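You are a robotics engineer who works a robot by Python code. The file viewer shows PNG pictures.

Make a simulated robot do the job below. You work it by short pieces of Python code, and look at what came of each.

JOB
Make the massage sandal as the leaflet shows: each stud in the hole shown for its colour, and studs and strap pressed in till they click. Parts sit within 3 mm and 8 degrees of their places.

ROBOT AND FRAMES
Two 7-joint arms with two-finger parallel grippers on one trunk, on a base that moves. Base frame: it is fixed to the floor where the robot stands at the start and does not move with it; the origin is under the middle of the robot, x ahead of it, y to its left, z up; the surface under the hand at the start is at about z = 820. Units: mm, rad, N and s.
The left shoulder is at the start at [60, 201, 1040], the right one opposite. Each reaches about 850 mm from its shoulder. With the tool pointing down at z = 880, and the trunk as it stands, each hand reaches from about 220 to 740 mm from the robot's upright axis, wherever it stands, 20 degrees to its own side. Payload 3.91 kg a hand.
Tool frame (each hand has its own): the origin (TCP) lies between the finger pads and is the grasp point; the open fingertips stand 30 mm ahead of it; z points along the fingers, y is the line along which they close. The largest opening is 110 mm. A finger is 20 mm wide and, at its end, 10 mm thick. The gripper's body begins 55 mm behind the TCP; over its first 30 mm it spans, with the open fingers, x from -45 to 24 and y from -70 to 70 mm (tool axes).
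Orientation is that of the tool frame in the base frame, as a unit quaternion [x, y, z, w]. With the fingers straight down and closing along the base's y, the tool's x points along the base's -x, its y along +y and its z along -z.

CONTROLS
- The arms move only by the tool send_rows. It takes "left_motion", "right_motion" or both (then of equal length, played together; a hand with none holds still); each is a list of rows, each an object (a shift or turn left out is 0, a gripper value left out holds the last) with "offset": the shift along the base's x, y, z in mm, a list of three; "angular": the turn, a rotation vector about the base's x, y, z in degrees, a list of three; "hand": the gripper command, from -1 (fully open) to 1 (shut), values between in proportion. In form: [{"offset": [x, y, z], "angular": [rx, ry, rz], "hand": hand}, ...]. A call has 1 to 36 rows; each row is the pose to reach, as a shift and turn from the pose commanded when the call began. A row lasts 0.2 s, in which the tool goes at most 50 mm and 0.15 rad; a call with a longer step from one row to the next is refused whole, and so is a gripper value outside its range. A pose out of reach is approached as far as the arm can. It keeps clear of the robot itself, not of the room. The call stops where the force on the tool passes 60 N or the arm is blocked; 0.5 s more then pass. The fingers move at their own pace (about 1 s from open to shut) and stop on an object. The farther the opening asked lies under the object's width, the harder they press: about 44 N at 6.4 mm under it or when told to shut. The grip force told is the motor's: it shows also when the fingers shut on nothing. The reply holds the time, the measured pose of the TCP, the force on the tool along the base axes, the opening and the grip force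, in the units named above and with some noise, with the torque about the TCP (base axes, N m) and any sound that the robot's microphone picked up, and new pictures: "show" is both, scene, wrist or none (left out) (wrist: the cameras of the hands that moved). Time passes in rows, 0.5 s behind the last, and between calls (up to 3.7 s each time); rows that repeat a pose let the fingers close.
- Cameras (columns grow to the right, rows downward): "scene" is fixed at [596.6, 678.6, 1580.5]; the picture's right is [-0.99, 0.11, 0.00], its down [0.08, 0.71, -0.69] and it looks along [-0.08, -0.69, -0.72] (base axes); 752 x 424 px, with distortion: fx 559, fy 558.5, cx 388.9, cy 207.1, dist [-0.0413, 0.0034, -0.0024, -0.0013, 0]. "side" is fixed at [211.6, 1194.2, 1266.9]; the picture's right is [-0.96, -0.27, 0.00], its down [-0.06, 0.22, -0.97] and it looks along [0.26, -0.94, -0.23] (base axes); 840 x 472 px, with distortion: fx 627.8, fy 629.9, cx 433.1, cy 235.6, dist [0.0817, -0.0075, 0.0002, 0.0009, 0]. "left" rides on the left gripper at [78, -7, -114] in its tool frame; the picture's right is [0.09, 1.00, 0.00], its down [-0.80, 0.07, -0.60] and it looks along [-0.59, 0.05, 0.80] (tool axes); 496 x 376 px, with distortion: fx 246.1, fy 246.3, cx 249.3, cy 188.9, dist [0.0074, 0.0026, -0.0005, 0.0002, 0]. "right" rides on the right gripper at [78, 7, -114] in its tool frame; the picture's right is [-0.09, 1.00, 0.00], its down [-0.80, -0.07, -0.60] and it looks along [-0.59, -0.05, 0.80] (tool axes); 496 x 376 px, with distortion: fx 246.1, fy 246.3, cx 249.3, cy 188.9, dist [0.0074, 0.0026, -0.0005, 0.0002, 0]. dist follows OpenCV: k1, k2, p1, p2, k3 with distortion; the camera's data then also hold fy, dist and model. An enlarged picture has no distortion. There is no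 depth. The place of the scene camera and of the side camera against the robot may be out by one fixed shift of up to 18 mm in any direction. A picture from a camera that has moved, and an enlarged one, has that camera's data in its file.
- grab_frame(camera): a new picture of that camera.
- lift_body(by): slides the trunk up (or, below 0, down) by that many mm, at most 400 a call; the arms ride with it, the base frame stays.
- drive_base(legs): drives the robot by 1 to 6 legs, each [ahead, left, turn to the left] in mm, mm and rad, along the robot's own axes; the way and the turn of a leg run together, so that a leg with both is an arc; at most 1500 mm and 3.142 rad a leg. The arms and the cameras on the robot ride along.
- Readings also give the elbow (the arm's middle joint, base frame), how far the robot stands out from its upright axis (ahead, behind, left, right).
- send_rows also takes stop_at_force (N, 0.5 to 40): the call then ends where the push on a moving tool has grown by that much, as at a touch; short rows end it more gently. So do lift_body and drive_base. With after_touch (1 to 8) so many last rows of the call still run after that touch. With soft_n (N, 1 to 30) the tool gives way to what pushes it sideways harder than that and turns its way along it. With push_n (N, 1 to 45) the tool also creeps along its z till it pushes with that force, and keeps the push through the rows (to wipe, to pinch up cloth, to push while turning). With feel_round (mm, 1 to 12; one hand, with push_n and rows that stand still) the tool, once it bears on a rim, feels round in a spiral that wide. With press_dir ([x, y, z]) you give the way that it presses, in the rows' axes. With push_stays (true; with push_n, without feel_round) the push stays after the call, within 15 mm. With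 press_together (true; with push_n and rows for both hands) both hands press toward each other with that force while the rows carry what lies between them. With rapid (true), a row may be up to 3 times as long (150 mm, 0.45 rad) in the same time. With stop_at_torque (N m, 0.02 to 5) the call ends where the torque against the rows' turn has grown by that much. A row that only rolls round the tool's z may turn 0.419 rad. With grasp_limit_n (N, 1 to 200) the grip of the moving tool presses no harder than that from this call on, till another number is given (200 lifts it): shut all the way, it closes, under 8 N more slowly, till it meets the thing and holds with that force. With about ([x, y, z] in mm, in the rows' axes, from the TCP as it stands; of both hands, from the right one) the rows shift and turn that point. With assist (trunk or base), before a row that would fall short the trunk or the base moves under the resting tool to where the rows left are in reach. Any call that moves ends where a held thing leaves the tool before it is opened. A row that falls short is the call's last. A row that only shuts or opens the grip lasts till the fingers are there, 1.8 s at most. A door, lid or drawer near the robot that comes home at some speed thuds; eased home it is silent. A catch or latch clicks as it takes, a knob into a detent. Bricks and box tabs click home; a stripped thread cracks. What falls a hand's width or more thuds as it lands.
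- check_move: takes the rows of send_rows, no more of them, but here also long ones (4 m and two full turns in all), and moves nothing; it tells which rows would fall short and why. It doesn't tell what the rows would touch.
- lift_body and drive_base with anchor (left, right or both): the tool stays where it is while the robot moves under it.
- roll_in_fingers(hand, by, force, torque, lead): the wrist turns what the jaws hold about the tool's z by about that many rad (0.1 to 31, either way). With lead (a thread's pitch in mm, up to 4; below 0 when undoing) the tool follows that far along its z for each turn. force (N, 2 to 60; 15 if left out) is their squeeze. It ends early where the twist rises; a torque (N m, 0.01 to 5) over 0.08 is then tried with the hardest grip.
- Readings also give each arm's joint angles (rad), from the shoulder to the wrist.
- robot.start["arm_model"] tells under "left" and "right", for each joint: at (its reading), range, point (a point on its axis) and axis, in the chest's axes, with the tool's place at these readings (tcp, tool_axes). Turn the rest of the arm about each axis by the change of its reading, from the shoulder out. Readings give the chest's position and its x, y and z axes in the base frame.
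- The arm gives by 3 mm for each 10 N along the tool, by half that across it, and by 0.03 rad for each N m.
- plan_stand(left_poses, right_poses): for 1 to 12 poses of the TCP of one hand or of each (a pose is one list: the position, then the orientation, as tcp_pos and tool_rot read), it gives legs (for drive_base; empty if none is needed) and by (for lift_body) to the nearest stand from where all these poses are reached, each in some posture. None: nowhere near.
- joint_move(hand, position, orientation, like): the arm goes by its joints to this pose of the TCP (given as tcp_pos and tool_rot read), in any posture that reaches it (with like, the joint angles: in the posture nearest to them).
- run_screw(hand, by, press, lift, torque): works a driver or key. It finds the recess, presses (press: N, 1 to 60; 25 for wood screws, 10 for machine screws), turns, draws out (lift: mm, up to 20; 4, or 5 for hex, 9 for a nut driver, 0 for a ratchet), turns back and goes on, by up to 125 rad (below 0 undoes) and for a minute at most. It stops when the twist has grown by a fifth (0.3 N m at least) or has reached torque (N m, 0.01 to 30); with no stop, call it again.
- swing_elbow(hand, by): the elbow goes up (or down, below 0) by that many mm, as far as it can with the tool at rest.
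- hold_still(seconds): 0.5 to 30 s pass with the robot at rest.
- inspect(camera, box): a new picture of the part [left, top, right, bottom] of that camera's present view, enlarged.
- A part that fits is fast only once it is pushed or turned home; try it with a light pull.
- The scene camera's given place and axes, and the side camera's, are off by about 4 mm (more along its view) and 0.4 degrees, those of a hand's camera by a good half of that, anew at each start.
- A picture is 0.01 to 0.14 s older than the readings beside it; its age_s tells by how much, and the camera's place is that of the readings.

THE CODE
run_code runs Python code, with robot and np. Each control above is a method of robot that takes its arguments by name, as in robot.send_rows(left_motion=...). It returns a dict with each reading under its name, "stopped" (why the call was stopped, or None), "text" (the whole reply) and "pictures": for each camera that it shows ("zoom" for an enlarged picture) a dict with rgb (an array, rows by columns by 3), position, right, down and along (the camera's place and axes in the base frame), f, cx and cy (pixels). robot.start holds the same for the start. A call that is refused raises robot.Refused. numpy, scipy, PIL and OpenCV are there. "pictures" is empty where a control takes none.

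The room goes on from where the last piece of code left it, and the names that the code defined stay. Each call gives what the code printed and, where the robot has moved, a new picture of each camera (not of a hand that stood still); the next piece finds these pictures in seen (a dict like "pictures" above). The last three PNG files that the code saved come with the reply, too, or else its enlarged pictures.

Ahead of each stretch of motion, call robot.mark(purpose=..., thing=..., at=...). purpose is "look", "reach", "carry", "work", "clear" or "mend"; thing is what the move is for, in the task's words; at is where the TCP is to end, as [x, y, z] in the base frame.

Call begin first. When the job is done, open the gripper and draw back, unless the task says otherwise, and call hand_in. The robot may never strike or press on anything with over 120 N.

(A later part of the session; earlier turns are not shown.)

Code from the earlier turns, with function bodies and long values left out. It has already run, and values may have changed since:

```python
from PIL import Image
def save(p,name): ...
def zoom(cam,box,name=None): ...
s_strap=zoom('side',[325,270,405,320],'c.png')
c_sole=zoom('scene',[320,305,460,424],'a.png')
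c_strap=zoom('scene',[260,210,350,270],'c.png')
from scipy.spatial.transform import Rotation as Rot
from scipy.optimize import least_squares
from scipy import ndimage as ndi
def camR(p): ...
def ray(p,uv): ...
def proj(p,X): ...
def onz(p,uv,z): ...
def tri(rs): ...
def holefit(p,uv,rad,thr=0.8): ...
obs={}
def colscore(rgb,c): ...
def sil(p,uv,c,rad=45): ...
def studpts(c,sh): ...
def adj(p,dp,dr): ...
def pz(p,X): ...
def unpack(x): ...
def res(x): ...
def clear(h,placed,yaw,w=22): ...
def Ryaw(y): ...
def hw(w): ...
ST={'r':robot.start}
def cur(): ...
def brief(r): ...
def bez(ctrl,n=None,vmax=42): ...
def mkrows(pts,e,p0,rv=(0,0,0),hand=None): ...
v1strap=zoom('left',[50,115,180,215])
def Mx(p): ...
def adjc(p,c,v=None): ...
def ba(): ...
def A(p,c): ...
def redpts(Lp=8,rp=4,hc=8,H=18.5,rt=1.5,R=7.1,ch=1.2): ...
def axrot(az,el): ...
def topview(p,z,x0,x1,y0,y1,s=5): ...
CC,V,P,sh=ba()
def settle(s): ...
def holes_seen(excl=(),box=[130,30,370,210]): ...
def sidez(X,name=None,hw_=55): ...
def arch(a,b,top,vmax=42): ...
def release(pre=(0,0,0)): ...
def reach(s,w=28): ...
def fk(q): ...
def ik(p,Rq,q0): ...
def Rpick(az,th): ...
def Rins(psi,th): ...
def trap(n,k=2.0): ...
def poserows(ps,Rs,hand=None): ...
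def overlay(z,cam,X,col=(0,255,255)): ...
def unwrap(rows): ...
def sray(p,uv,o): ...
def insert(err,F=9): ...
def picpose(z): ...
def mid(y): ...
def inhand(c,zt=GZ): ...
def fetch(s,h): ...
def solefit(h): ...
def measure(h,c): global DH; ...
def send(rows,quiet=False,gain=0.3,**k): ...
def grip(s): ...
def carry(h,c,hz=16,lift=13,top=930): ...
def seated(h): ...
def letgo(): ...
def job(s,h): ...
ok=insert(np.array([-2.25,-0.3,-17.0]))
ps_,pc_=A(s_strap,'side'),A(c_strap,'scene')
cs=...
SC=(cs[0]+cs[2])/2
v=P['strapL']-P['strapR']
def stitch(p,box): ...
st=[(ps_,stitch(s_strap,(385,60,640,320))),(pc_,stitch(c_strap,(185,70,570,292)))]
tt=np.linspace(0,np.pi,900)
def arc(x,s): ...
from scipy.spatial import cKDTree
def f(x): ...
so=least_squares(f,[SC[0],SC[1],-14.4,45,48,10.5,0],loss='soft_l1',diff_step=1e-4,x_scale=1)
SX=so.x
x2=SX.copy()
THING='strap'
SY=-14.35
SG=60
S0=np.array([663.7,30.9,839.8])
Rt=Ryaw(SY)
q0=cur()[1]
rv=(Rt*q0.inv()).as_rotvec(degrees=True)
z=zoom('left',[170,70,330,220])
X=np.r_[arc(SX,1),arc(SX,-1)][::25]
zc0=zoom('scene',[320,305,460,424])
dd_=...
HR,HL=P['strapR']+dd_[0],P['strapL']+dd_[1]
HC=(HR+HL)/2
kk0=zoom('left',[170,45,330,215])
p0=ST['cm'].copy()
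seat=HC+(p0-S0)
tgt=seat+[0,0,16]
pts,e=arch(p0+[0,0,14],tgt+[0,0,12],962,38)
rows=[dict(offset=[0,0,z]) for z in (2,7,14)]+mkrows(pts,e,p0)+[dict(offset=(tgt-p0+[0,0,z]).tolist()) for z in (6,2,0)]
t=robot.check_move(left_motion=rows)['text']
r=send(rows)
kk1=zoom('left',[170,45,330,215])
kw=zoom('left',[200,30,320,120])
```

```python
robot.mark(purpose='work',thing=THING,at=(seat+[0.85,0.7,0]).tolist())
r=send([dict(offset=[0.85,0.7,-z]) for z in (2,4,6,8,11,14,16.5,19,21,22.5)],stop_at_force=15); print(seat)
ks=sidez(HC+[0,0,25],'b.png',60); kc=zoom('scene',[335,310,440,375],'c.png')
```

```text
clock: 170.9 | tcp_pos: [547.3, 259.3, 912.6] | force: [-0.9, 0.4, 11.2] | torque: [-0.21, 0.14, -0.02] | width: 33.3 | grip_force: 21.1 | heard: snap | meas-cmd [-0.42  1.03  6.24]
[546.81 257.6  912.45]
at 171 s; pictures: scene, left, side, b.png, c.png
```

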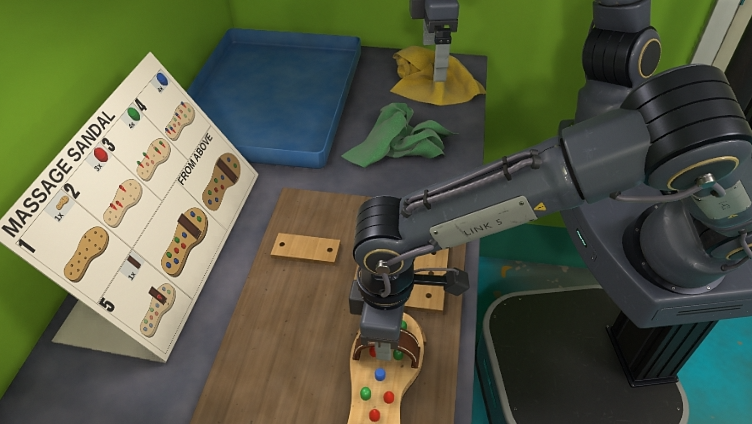

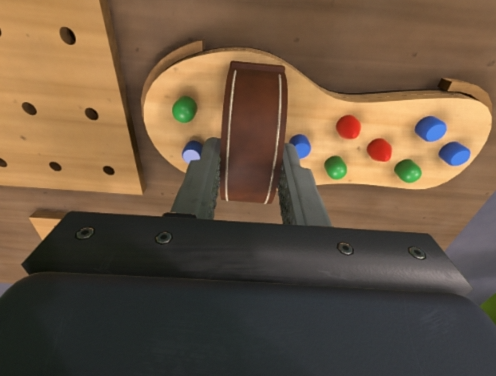

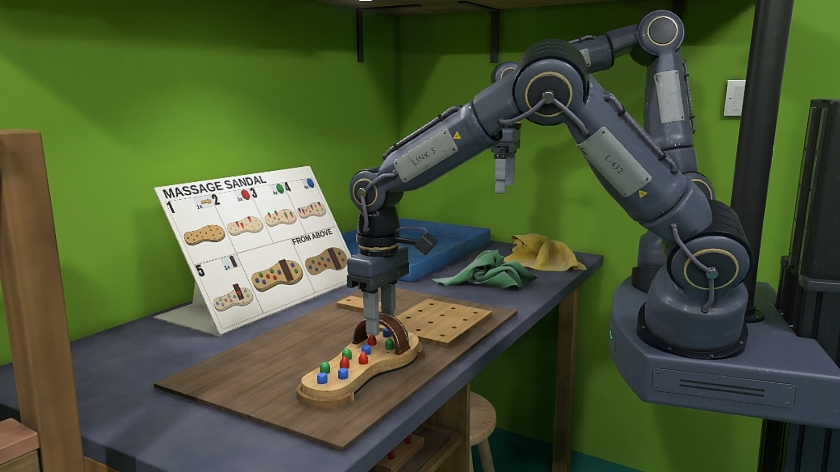

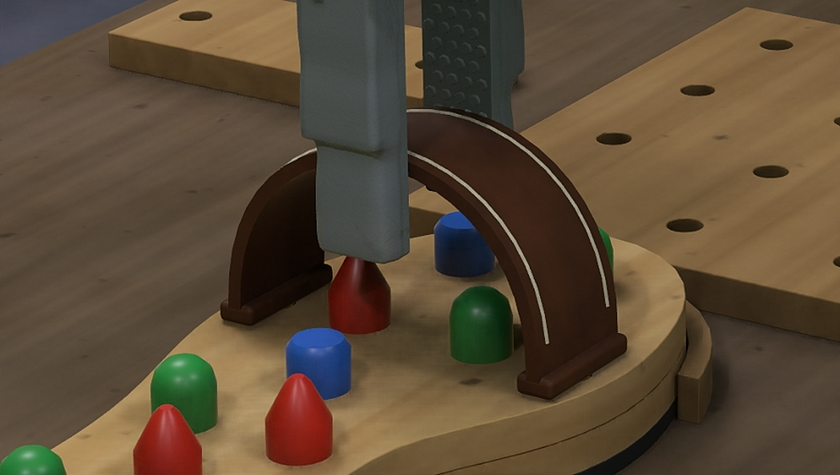

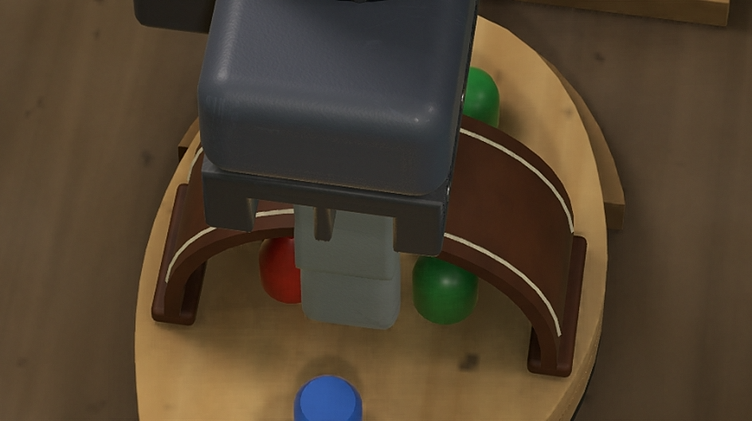

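```python
r=send([dict(offset=[0,0,-z]) for z in (2,4,5.5)])
r=send([dict(offset=[0,0,z]) for z in (4,8,11,13,13.8,13.8,13.8)])
ks2=sidez(HC+[0,0,25],'b.png',60)
for uv,c in [((319,365),'b'),((481,325),'g'),((298,425),'r')]: print((sil(ks2,uv,c,60)-sil(ks,uv,c,60))[[0,4,8,12]])
```

```text
clock: 171.6 | tcp_pos: [547.3, 259.3, 912.4] | force: [-4.6, 2.6, 22.4] | torque: [0.01, 0.16, -0.02] | width: 33.6 | grip_force: 21.5 | meas-cmd [-0.42  1.03 11.54]
clock: 173.1 | tcp_pos: [547.9, 259.5, 913.1] | force: [0.4, 2.1, -3.3] | mean force: [0.74, 1.39, -3.82] | torque: [0.04, 0.0, 0.0] | width: 33.3 | grip_force: 20.8 | meas-cmd [ 0.18  1.23 -1.56]
[ 0.   -9.    0.33  8.67]
[ 0.33 -8.67  0.    8.33]
[-0.33 -9.67  0.33  8.67]
at 173 s; pictures: scene, side, b.png
```

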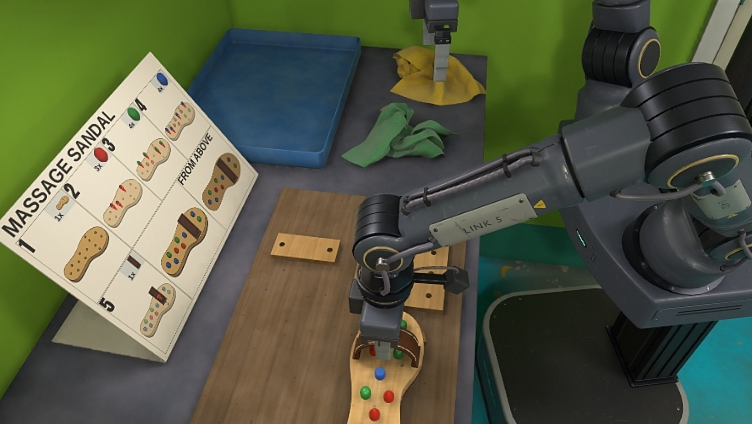

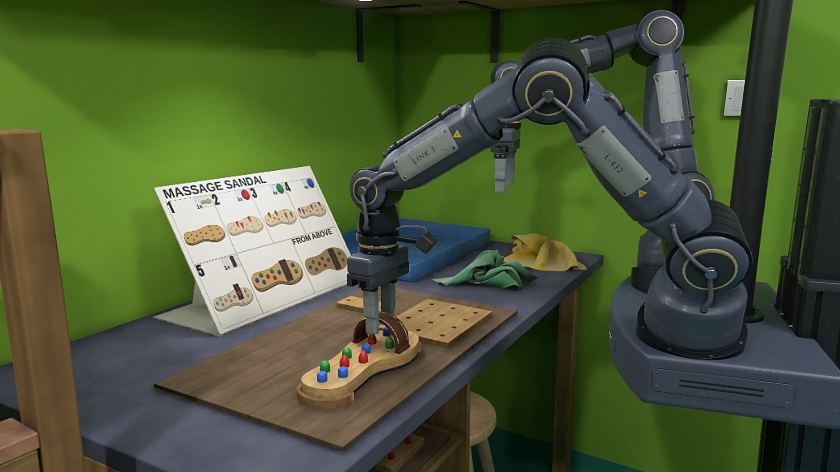

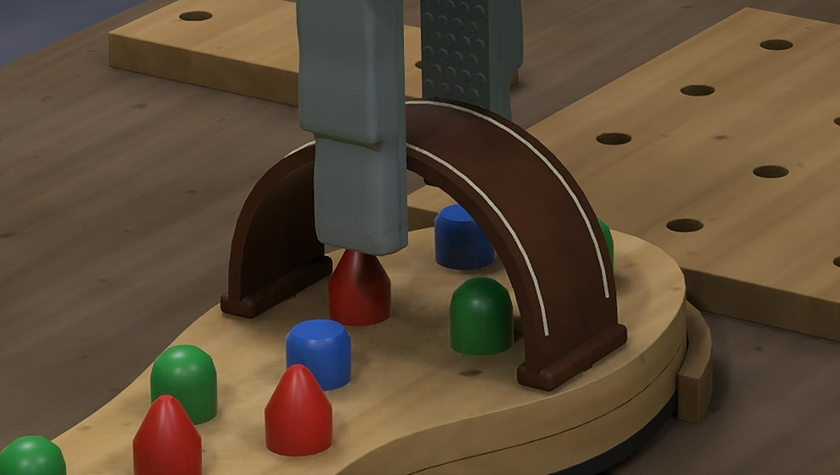

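```python
p0=ST['cm'].copy(); end=p0+[-50,30,150]
robot.mark(purpose='clear',thing=THING,at=end.tolist())
r=send([dict(offset=[0,0,-1.5]),dict(offset=[0,0,-3.3]),dict(offset=[0,0,-3.3],hand=hw(50))])
p0=ST['cm'].copy(); pts,e=bez([p0,p0+[0,0,80],p0+[0,0,110],end],n=8)
rows=mkrows(pts,e,p0)
for d in rows[2:]: d['hand']=-1.0
r=send(rows)
zoom('side',[280,300,445,415],'a.png'); zf=zoom('left',[130,45,360,200],'b.png'); zoom('scene',[320,305,460,424],'c.png');
```

```text
clock: 174.8 | tcp_pos: [547.1, 258.1, 913.8] | force: [-0.8, 0.2, -1.0] | torque: [0.01, 0.03, -0.03] | width: 50.4 | grip_force: 0.1 | meas-cmd [-0.62 -0.17  2.44]
clock: 176.9 | tcp_pos: [497.0, 284.7, 1063.6] | force: [-0.4, 0.3, 0.5] | torque: [0.03, 0.0, 0.01] | width: 109.9 | grip_force: 0.1 | meas-cmd [-0.72 -3.57 -1.06]
at 177 s; pictures: scene, left, side, a.png, b.png, c.png
```

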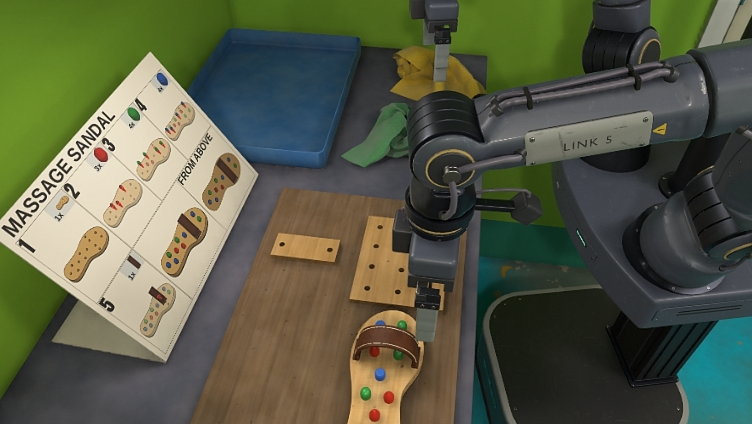

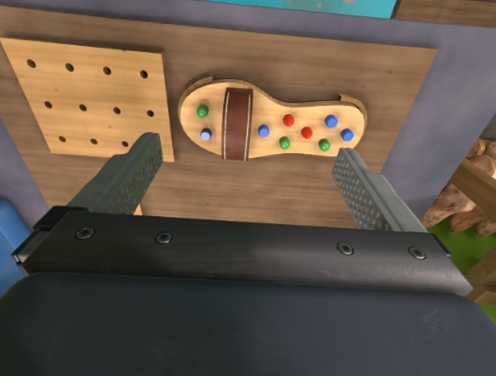

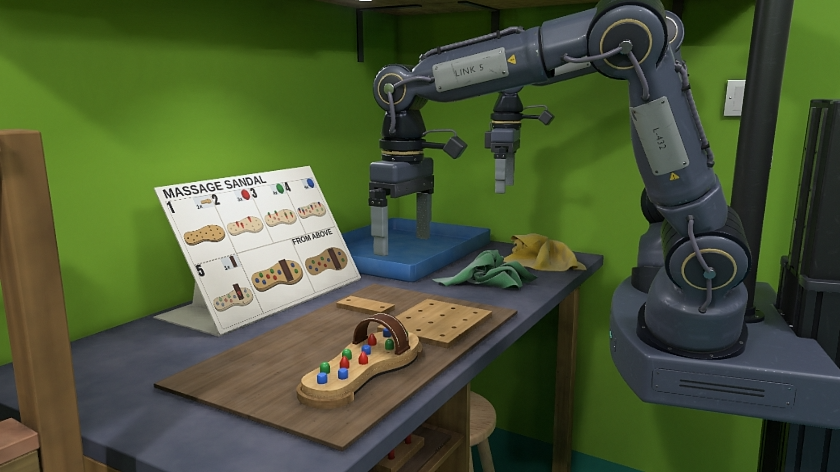

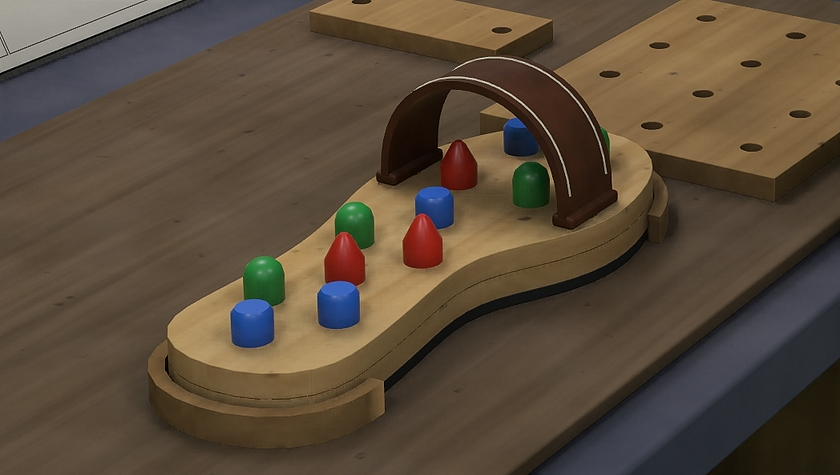

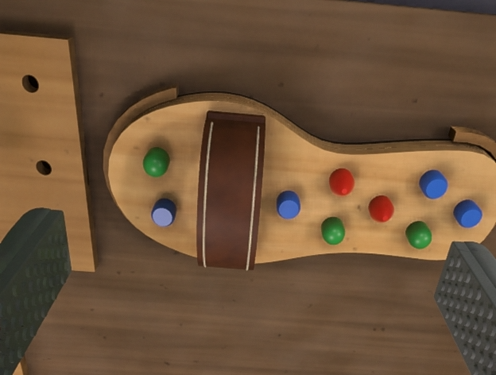

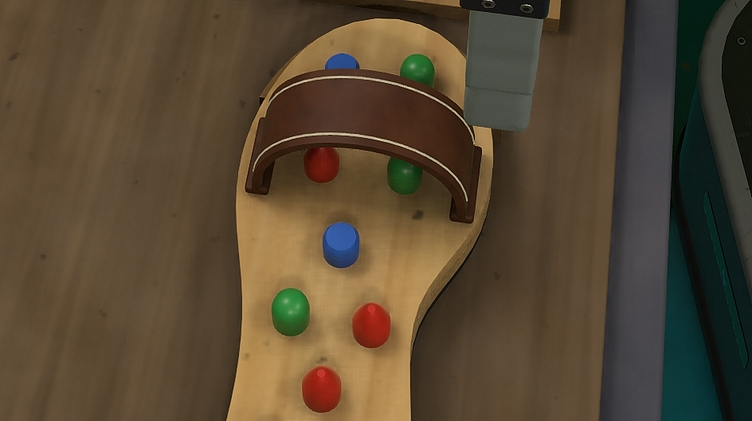

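Request:
hand_in()

```text
Handed in.
```

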